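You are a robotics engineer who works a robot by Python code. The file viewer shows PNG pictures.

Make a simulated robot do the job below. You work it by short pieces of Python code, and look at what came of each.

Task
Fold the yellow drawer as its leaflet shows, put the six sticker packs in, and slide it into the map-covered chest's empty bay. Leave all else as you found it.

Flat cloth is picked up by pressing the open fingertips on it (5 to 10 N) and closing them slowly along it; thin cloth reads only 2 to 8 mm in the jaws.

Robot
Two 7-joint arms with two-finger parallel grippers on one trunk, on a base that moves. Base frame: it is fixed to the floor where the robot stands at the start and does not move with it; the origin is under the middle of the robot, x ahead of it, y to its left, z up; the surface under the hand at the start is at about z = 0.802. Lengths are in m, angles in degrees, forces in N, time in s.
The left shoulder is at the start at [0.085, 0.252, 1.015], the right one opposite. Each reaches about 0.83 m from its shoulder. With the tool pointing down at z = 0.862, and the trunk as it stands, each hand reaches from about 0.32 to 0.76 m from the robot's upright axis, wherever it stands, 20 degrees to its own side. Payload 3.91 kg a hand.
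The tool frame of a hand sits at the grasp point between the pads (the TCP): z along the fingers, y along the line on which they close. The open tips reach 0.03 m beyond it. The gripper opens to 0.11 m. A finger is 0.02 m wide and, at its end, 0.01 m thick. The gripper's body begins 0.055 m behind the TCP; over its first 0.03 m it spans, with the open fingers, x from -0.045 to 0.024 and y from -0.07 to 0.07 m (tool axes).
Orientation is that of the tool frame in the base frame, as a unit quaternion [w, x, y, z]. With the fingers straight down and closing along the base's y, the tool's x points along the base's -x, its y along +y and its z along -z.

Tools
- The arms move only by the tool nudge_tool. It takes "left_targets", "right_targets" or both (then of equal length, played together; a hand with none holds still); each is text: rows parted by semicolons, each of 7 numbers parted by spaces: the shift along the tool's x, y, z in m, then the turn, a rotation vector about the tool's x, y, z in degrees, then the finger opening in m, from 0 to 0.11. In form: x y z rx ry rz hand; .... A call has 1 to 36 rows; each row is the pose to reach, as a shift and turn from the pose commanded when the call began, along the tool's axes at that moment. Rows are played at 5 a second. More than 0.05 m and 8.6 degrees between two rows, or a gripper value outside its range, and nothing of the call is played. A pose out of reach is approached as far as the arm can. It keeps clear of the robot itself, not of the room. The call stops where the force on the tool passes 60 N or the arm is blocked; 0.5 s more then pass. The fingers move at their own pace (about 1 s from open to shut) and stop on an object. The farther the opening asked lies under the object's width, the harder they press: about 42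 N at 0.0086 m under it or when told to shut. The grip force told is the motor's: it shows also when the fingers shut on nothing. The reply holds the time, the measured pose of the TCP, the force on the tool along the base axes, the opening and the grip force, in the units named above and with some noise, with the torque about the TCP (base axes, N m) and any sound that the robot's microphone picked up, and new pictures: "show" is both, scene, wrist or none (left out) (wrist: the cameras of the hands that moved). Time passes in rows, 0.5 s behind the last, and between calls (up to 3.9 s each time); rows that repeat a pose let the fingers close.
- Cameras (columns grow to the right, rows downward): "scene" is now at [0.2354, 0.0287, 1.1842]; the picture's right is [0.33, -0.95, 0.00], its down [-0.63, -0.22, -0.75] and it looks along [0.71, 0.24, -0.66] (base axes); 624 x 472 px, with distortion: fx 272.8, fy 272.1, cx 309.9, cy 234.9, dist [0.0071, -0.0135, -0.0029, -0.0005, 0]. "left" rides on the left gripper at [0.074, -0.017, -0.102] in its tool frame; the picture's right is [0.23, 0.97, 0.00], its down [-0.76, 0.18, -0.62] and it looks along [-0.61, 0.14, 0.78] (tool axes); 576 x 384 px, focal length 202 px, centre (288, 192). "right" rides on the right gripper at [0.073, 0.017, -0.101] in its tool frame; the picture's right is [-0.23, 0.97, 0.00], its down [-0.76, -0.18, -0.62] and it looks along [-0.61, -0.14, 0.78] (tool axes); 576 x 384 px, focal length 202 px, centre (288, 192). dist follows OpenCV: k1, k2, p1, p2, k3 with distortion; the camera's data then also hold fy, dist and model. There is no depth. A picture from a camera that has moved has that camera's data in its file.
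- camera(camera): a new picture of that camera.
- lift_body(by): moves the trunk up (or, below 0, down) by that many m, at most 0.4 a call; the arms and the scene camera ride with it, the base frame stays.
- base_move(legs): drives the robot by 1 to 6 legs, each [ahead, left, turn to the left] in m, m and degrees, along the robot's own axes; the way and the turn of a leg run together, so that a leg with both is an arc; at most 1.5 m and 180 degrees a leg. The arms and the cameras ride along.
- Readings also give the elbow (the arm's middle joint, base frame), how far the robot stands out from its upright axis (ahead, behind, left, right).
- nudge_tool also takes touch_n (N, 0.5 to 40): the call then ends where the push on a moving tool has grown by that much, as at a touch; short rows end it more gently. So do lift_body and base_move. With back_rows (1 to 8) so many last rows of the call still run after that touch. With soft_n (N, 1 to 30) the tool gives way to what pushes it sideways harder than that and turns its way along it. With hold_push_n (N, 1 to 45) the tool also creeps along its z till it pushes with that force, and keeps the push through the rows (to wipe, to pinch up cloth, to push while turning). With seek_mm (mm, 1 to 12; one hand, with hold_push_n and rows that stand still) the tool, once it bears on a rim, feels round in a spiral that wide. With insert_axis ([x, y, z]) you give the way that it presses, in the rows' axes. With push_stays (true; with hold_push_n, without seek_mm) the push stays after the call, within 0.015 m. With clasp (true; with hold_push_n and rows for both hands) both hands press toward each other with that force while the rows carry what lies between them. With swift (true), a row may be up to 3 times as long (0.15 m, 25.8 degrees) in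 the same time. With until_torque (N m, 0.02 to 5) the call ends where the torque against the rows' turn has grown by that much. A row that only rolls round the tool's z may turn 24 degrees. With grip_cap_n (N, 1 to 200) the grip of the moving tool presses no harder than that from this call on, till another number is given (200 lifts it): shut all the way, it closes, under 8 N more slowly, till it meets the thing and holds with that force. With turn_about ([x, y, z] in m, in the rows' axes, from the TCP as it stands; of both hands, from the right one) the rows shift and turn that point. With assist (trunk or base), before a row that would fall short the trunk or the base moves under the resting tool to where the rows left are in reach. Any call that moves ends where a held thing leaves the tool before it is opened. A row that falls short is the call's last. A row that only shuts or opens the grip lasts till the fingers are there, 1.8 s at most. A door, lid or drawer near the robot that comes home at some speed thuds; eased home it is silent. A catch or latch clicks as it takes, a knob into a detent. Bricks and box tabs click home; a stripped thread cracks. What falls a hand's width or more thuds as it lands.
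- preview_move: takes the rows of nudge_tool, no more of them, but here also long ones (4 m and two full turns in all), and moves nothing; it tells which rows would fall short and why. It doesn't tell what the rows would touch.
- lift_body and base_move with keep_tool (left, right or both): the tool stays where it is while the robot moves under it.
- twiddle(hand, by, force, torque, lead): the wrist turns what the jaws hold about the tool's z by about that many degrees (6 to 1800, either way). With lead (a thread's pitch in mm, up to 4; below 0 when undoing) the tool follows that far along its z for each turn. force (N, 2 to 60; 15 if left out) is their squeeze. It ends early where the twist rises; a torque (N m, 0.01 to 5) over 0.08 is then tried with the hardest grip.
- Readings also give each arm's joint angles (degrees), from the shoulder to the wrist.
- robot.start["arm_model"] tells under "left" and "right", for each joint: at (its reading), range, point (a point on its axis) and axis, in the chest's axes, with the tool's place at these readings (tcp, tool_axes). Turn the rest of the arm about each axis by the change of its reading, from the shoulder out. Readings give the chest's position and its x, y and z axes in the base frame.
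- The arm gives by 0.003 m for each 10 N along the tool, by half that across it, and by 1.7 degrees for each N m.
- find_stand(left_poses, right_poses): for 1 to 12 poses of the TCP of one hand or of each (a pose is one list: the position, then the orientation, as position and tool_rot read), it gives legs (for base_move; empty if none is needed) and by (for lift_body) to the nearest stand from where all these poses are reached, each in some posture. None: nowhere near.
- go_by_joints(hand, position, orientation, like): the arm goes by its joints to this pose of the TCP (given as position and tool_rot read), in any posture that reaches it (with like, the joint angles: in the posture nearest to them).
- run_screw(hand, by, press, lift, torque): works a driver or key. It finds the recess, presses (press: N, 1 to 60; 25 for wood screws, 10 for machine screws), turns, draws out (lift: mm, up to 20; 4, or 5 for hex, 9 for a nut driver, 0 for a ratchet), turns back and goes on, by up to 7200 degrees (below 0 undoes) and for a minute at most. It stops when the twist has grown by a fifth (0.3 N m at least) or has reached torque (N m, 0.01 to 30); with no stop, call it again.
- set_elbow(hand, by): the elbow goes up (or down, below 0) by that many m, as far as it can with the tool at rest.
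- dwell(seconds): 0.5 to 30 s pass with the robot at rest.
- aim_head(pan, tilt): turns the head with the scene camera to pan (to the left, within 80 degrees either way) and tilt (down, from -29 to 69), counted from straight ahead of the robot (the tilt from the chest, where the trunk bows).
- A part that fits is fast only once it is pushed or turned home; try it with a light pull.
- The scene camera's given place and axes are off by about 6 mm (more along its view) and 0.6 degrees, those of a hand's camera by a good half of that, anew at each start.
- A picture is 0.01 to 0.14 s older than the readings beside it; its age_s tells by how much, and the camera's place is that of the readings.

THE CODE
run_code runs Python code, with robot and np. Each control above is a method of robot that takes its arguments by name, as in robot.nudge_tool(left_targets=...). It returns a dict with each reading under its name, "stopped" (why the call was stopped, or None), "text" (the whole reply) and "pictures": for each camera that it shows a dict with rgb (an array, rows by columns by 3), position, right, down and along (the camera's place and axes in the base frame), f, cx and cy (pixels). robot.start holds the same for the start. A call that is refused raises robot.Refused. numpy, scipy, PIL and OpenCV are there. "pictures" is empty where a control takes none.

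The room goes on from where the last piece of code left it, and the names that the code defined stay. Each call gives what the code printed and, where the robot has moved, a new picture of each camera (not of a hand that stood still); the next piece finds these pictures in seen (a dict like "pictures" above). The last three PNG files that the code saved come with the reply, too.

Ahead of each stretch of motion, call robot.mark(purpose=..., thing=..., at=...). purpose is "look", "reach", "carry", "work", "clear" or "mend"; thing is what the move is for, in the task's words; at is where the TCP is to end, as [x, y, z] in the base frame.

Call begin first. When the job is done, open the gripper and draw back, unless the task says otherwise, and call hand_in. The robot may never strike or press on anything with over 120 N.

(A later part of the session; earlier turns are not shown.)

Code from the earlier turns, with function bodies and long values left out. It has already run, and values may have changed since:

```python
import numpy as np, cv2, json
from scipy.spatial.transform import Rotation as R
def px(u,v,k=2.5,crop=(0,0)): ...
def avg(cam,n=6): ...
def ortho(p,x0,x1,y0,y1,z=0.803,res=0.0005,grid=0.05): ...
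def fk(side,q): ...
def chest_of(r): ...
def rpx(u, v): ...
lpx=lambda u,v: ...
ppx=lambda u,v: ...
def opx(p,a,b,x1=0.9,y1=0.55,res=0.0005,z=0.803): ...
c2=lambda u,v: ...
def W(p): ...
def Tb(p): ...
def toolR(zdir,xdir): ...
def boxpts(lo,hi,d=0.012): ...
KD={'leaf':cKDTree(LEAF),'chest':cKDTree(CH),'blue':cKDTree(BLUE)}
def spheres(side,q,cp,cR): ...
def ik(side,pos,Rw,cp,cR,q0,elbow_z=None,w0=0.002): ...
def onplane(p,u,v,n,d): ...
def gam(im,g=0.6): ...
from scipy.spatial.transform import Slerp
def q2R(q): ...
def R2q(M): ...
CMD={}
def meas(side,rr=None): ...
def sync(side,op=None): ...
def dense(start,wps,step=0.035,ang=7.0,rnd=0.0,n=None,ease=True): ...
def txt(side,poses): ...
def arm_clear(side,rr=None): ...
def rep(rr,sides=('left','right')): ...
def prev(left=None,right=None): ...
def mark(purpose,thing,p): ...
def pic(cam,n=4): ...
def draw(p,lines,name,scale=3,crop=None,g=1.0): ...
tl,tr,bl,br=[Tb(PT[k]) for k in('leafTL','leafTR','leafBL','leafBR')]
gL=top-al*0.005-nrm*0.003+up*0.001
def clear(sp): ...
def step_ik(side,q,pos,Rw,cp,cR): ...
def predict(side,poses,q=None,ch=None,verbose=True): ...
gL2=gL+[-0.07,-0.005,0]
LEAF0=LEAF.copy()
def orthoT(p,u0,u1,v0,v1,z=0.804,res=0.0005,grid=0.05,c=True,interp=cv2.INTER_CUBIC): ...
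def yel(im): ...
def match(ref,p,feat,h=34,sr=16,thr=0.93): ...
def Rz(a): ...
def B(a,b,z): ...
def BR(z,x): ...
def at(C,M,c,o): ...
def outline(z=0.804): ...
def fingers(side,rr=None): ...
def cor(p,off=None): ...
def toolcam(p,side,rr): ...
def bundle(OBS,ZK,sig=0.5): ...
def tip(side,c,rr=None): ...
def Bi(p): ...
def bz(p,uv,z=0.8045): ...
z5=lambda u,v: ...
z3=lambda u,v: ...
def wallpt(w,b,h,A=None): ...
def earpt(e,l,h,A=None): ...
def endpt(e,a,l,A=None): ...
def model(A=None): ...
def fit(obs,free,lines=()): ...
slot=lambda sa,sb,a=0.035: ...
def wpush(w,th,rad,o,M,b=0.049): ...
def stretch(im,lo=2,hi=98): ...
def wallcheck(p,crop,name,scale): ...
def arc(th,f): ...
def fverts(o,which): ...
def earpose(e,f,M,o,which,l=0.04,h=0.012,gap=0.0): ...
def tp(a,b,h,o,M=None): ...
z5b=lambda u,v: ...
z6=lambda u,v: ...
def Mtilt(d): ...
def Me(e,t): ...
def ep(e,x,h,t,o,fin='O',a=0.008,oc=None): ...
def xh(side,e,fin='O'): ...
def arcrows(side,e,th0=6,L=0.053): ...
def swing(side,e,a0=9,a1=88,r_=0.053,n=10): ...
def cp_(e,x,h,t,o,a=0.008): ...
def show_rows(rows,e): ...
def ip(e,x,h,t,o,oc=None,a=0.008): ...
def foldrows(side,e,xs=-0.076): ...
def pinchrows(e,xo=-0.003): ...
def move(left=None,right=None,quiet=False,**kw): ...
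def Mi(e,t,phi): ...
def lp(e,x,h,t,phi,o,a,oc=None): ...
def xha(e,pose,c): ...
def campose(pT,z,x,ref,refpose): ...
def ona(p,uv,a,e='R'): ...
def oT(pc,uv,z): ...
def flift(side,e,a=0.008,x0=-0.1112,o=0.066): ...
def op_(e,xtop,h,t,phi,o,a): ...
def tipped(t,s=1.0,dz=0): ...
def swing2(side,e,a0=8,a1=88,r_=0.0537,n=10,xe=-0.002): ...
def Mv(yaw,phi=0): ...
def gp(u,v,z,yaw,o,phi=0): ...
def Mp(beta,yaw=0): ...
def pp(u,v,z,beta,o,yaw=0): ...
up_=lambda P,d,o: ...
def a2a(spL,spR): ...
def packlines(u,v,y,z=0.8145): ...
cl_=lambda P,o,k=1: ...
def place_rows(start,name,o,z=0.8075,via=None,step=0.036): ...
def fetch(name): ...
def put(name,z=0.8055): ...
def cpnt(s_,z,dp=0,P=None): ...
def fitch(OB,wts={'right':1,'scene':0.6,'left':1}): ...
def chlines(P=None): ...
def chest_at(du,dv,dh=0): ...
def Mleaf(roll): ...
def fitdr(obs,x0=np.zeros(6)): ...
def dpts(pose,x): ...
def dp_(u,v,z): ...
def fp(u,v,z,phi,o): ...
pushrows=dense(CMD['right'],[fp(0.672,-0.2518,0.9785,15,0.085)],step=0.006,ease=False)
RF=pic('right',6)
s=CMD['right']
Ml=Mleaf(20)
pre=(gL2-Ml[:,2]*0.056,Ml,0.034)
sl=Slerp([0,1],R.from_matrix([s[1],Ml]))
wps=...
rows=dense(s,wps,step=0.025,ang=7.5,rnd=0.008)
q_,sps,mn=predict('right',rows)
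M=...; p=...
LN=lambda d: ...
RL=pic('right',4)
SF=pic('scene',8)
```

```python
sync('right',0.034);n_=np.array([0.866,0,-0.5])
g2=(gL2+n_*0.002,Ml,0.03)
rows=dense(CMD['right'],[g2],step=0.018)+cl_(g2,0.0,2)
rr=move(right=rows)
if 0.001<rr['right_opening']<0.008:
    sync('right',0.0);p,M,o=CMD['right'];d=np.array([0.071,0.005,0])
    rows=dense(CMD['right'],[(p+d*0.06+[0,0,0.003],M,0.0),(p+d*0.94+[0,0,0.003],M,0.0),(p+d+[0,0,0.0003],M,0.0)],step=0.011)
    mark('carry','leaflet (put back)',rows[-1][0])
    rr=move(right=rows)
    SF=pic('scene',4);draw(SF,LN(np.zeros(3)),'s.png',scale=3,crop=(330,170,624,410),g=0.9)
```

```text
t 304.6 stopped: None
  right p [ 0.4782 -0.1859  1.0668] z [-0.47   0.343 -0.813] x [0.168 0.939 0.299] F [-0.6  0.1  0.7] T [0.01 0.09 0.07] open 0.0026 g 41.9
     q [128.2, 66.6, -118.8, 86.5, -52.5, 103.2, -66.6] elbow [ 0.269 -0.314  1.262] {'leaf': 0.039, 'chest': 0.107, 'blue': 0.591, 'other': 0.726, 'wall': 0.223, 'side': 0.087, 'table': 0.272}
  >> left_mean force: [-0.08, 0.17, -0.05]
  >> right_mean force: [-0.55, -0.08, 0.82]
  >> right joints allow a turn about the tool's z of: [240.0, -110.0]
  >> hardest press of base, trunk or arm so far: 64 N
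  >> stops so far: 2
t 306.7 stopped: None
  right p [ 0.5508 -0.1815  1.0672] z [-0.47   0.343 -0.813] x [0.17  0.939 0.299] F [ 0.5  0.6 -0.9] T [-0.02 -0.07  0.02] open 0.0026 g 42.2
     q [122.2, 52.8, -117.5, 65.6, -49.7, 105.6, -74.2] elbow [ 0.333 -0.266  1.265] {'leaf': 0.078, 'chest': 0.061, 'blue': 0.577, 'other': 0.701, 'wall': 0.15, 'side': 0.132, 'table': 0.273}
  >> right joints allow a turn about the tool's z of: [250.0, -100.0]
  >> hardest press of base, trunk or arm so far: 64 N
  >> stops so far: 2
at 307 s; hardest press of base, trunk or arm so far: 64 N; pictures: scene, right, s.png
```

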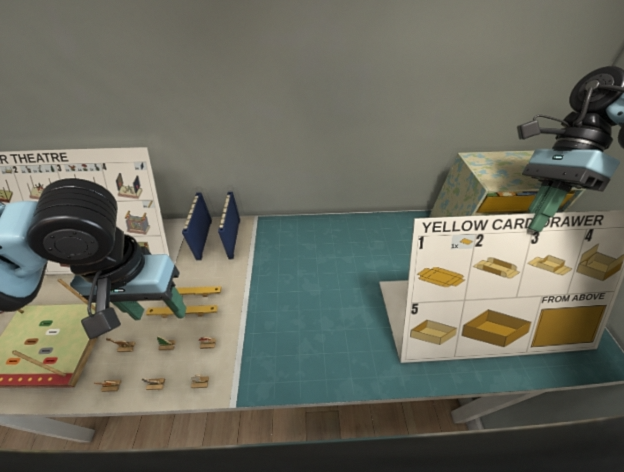

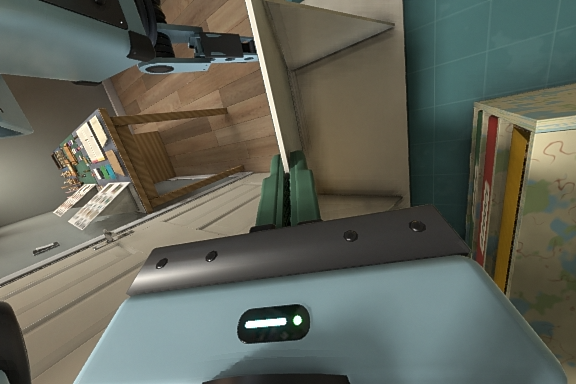

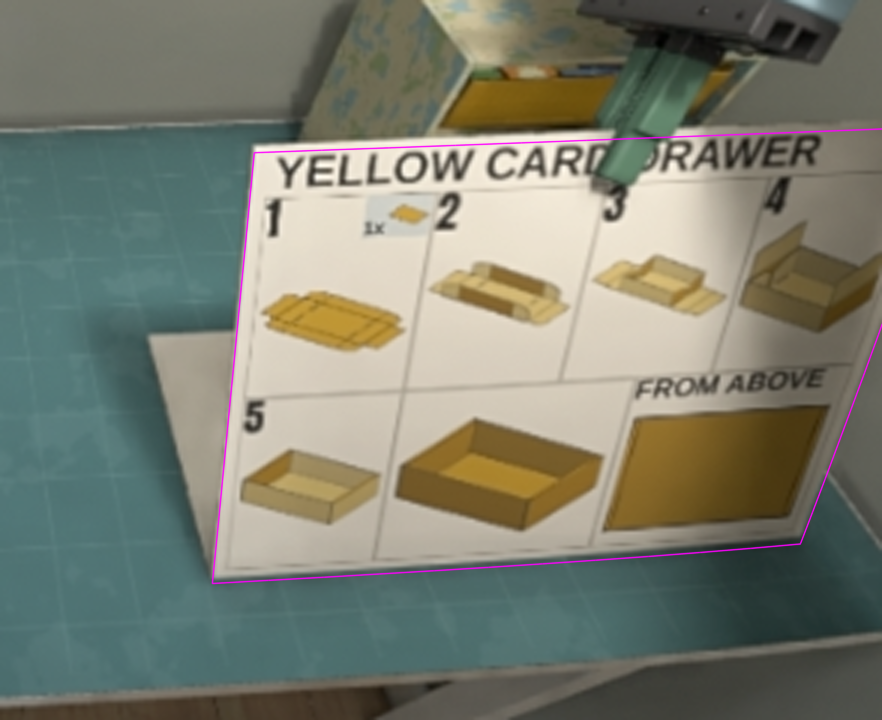

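```python
s=CMD['right'];zt=s[1][:,2]
r1=[(s[0],s[1],0.03),(s[0]-zt*0.004,s[1],0.034)]
end=(np.array([0.575,-0.15,1.17]),Rz(-80)@toolR([0,0,-1],[-1,0,0]),0.07)
sl=Slerp([0,1],R.from_matrix([s[1],end[1]]));end=(end[0],sl(0.55).as_matrix(),0.07)
rows=r1+dense(r1[-1],[(s[0]-zt*0.056,s[1],0.036),end],step=0.022,rnd=0.008)
KD['leaf']=LEAF0 if hasattr(LEAF0,'query') else KD['leaf']
q_,sps,mn=predict('right',rows);prev(right=rows)
if mn['side']>0.05:
    mark('clear','leaflet',end[0])
    rr=move(right=rows)
    SF=pic('scene',8);draw(SF,LN(np.zeros(3))+chlines(),'s.png',scale=2,g=0.9);draw(SF,[],'s2.png',scale=6,crop=(420,120,624,260),g=0.8)
    RE=pic('right',6);draw(RE,chlines(),'r.png',scale=2,g=0.8)
```

```text
pred right [ 137.   51. -115.   75.  -59.  103.  -71.] elbow [ 0.323 -0.259  1.323] err 0.0001 {'leaf': 0.076, 'chest': 0.06, 'blue': 0.577, 'other': 0.676, 'wall': 0.127, 'side': 0.131, 'table': 0.271}
every row is in reach
t 309.4 stopped: None
  right p [ 0.5748 -0.1496  1.1712] z [-0.236  0.146 -0.961] x [-0.036  0.987  0.159] F [-0.5  0.1  0.1] T [-0.03  0.02 -0.01] open 0.0701 g 0.0
     q [138.7, 50.8, -116.6, 75.3, -58.0, 103.5, -70.9] elbow [ 0.322 -0.257  1.324] {'leaf': 0.17, 'chest': 0.18, 'blue': 0.587, 'other': 0.677, 'wall': 0.167, 'side': 0.14, 'table': 0.374}
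  >> right joints allow a turn about the tool's z of: [250.0, -100.0]
  >> hardest press of base, trunk or arm so far: 64 N
  >> stops so far: 2
at 309 s; hardest press of base, trunk or arm so far: 64 N; pictures: scene, right, s.png, s2.png, r.png
```

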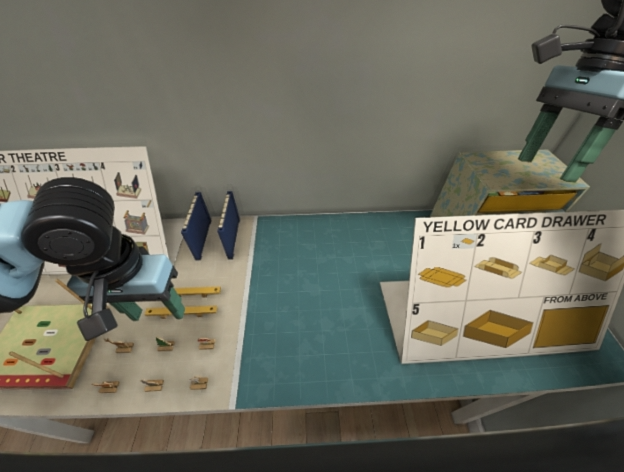

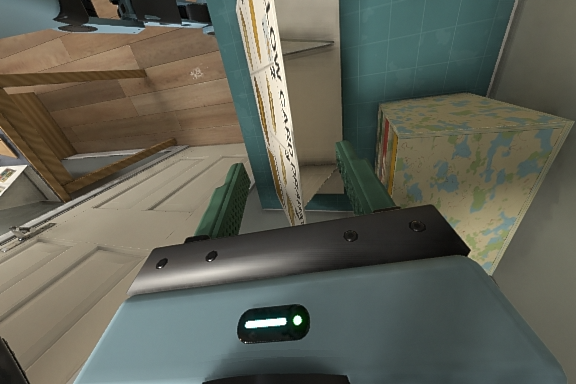

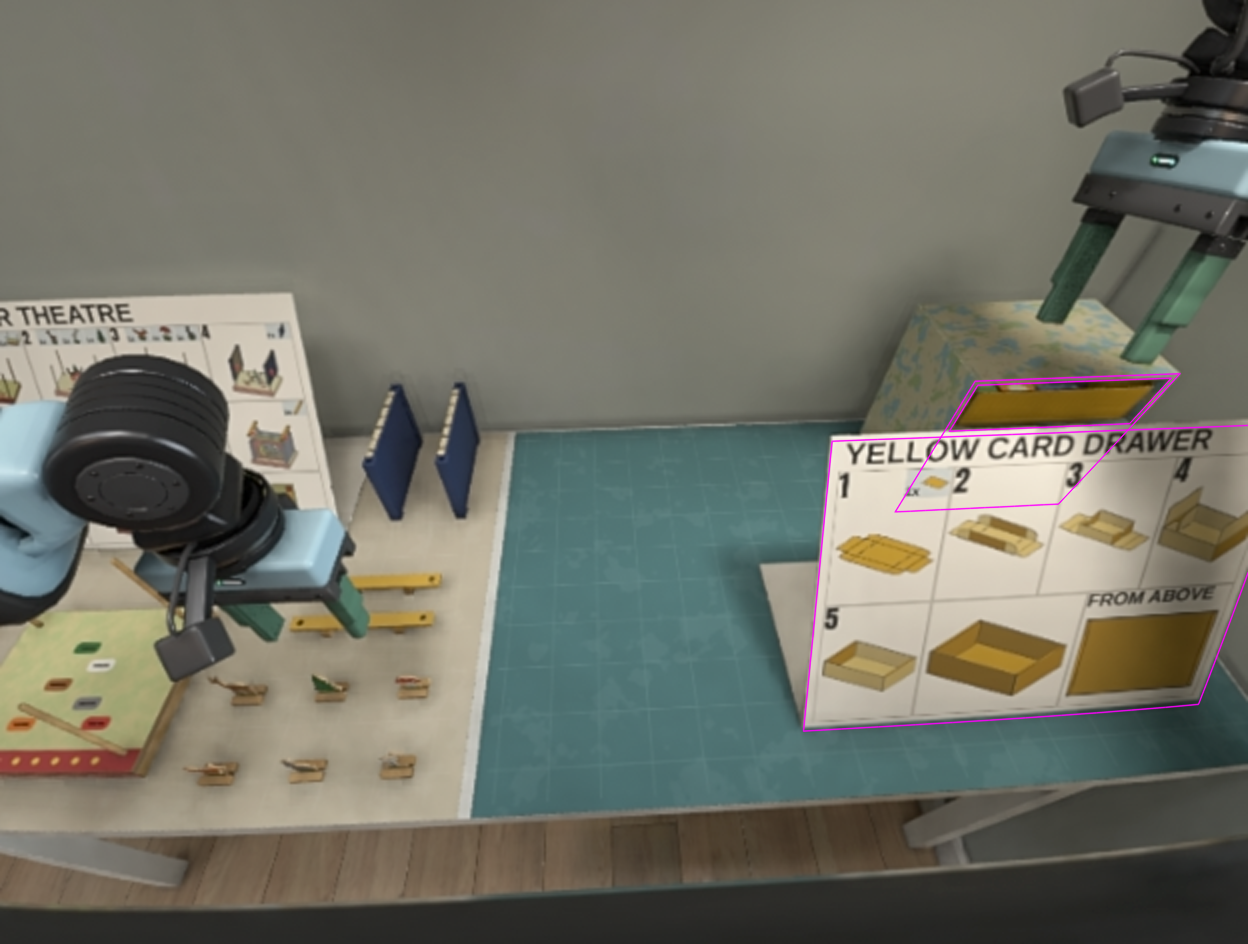

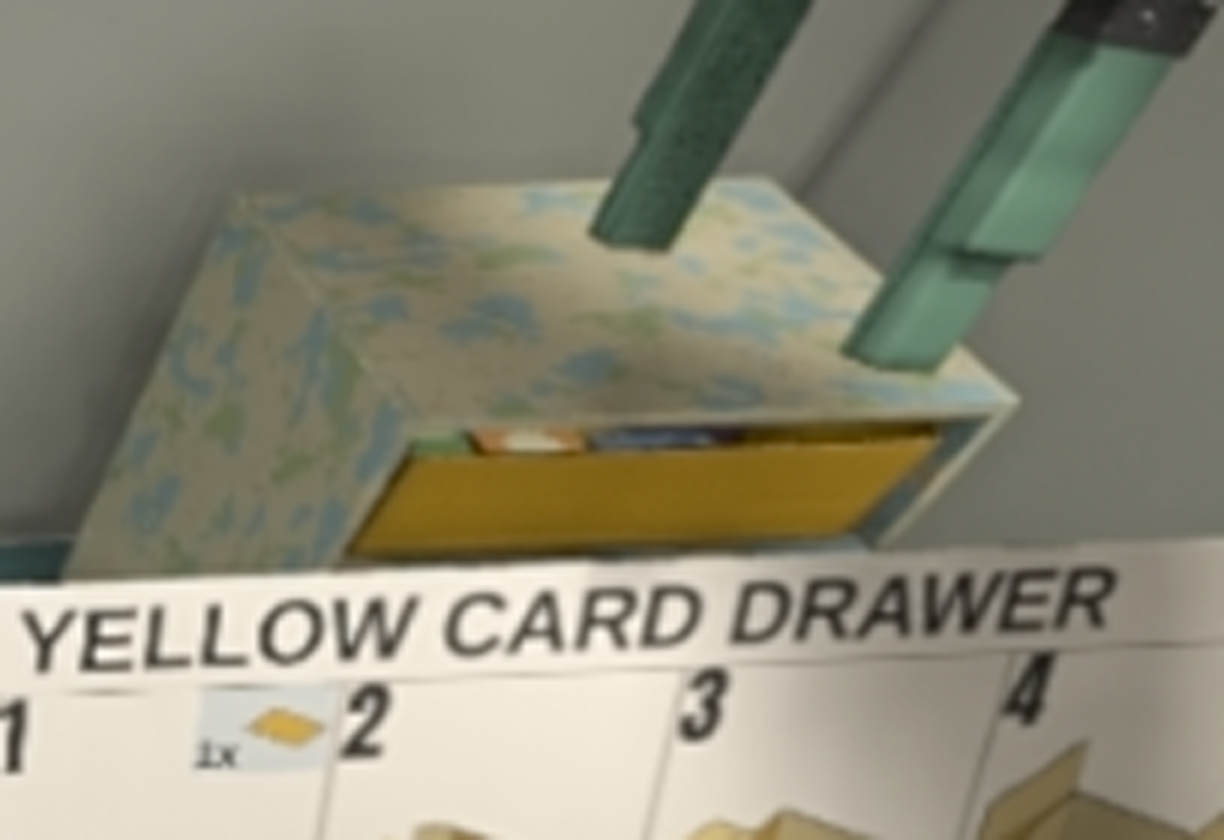

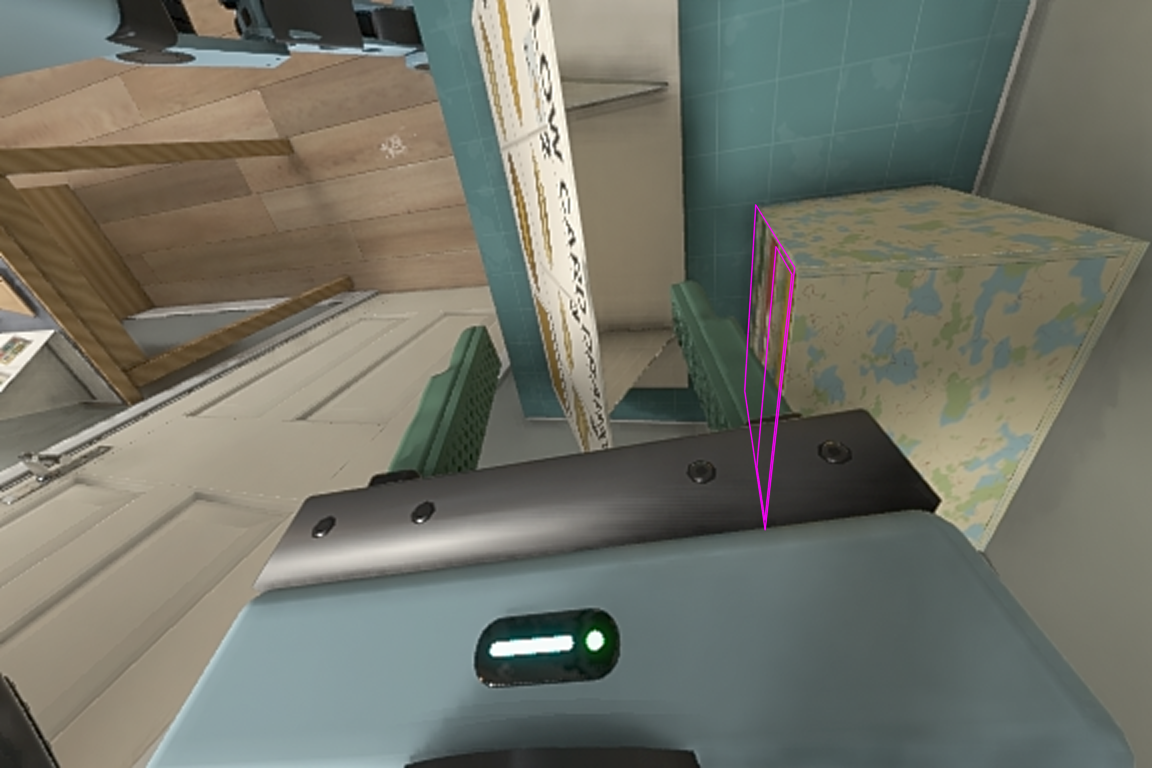

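Request:
hand_in()

```text
Handed in.
```

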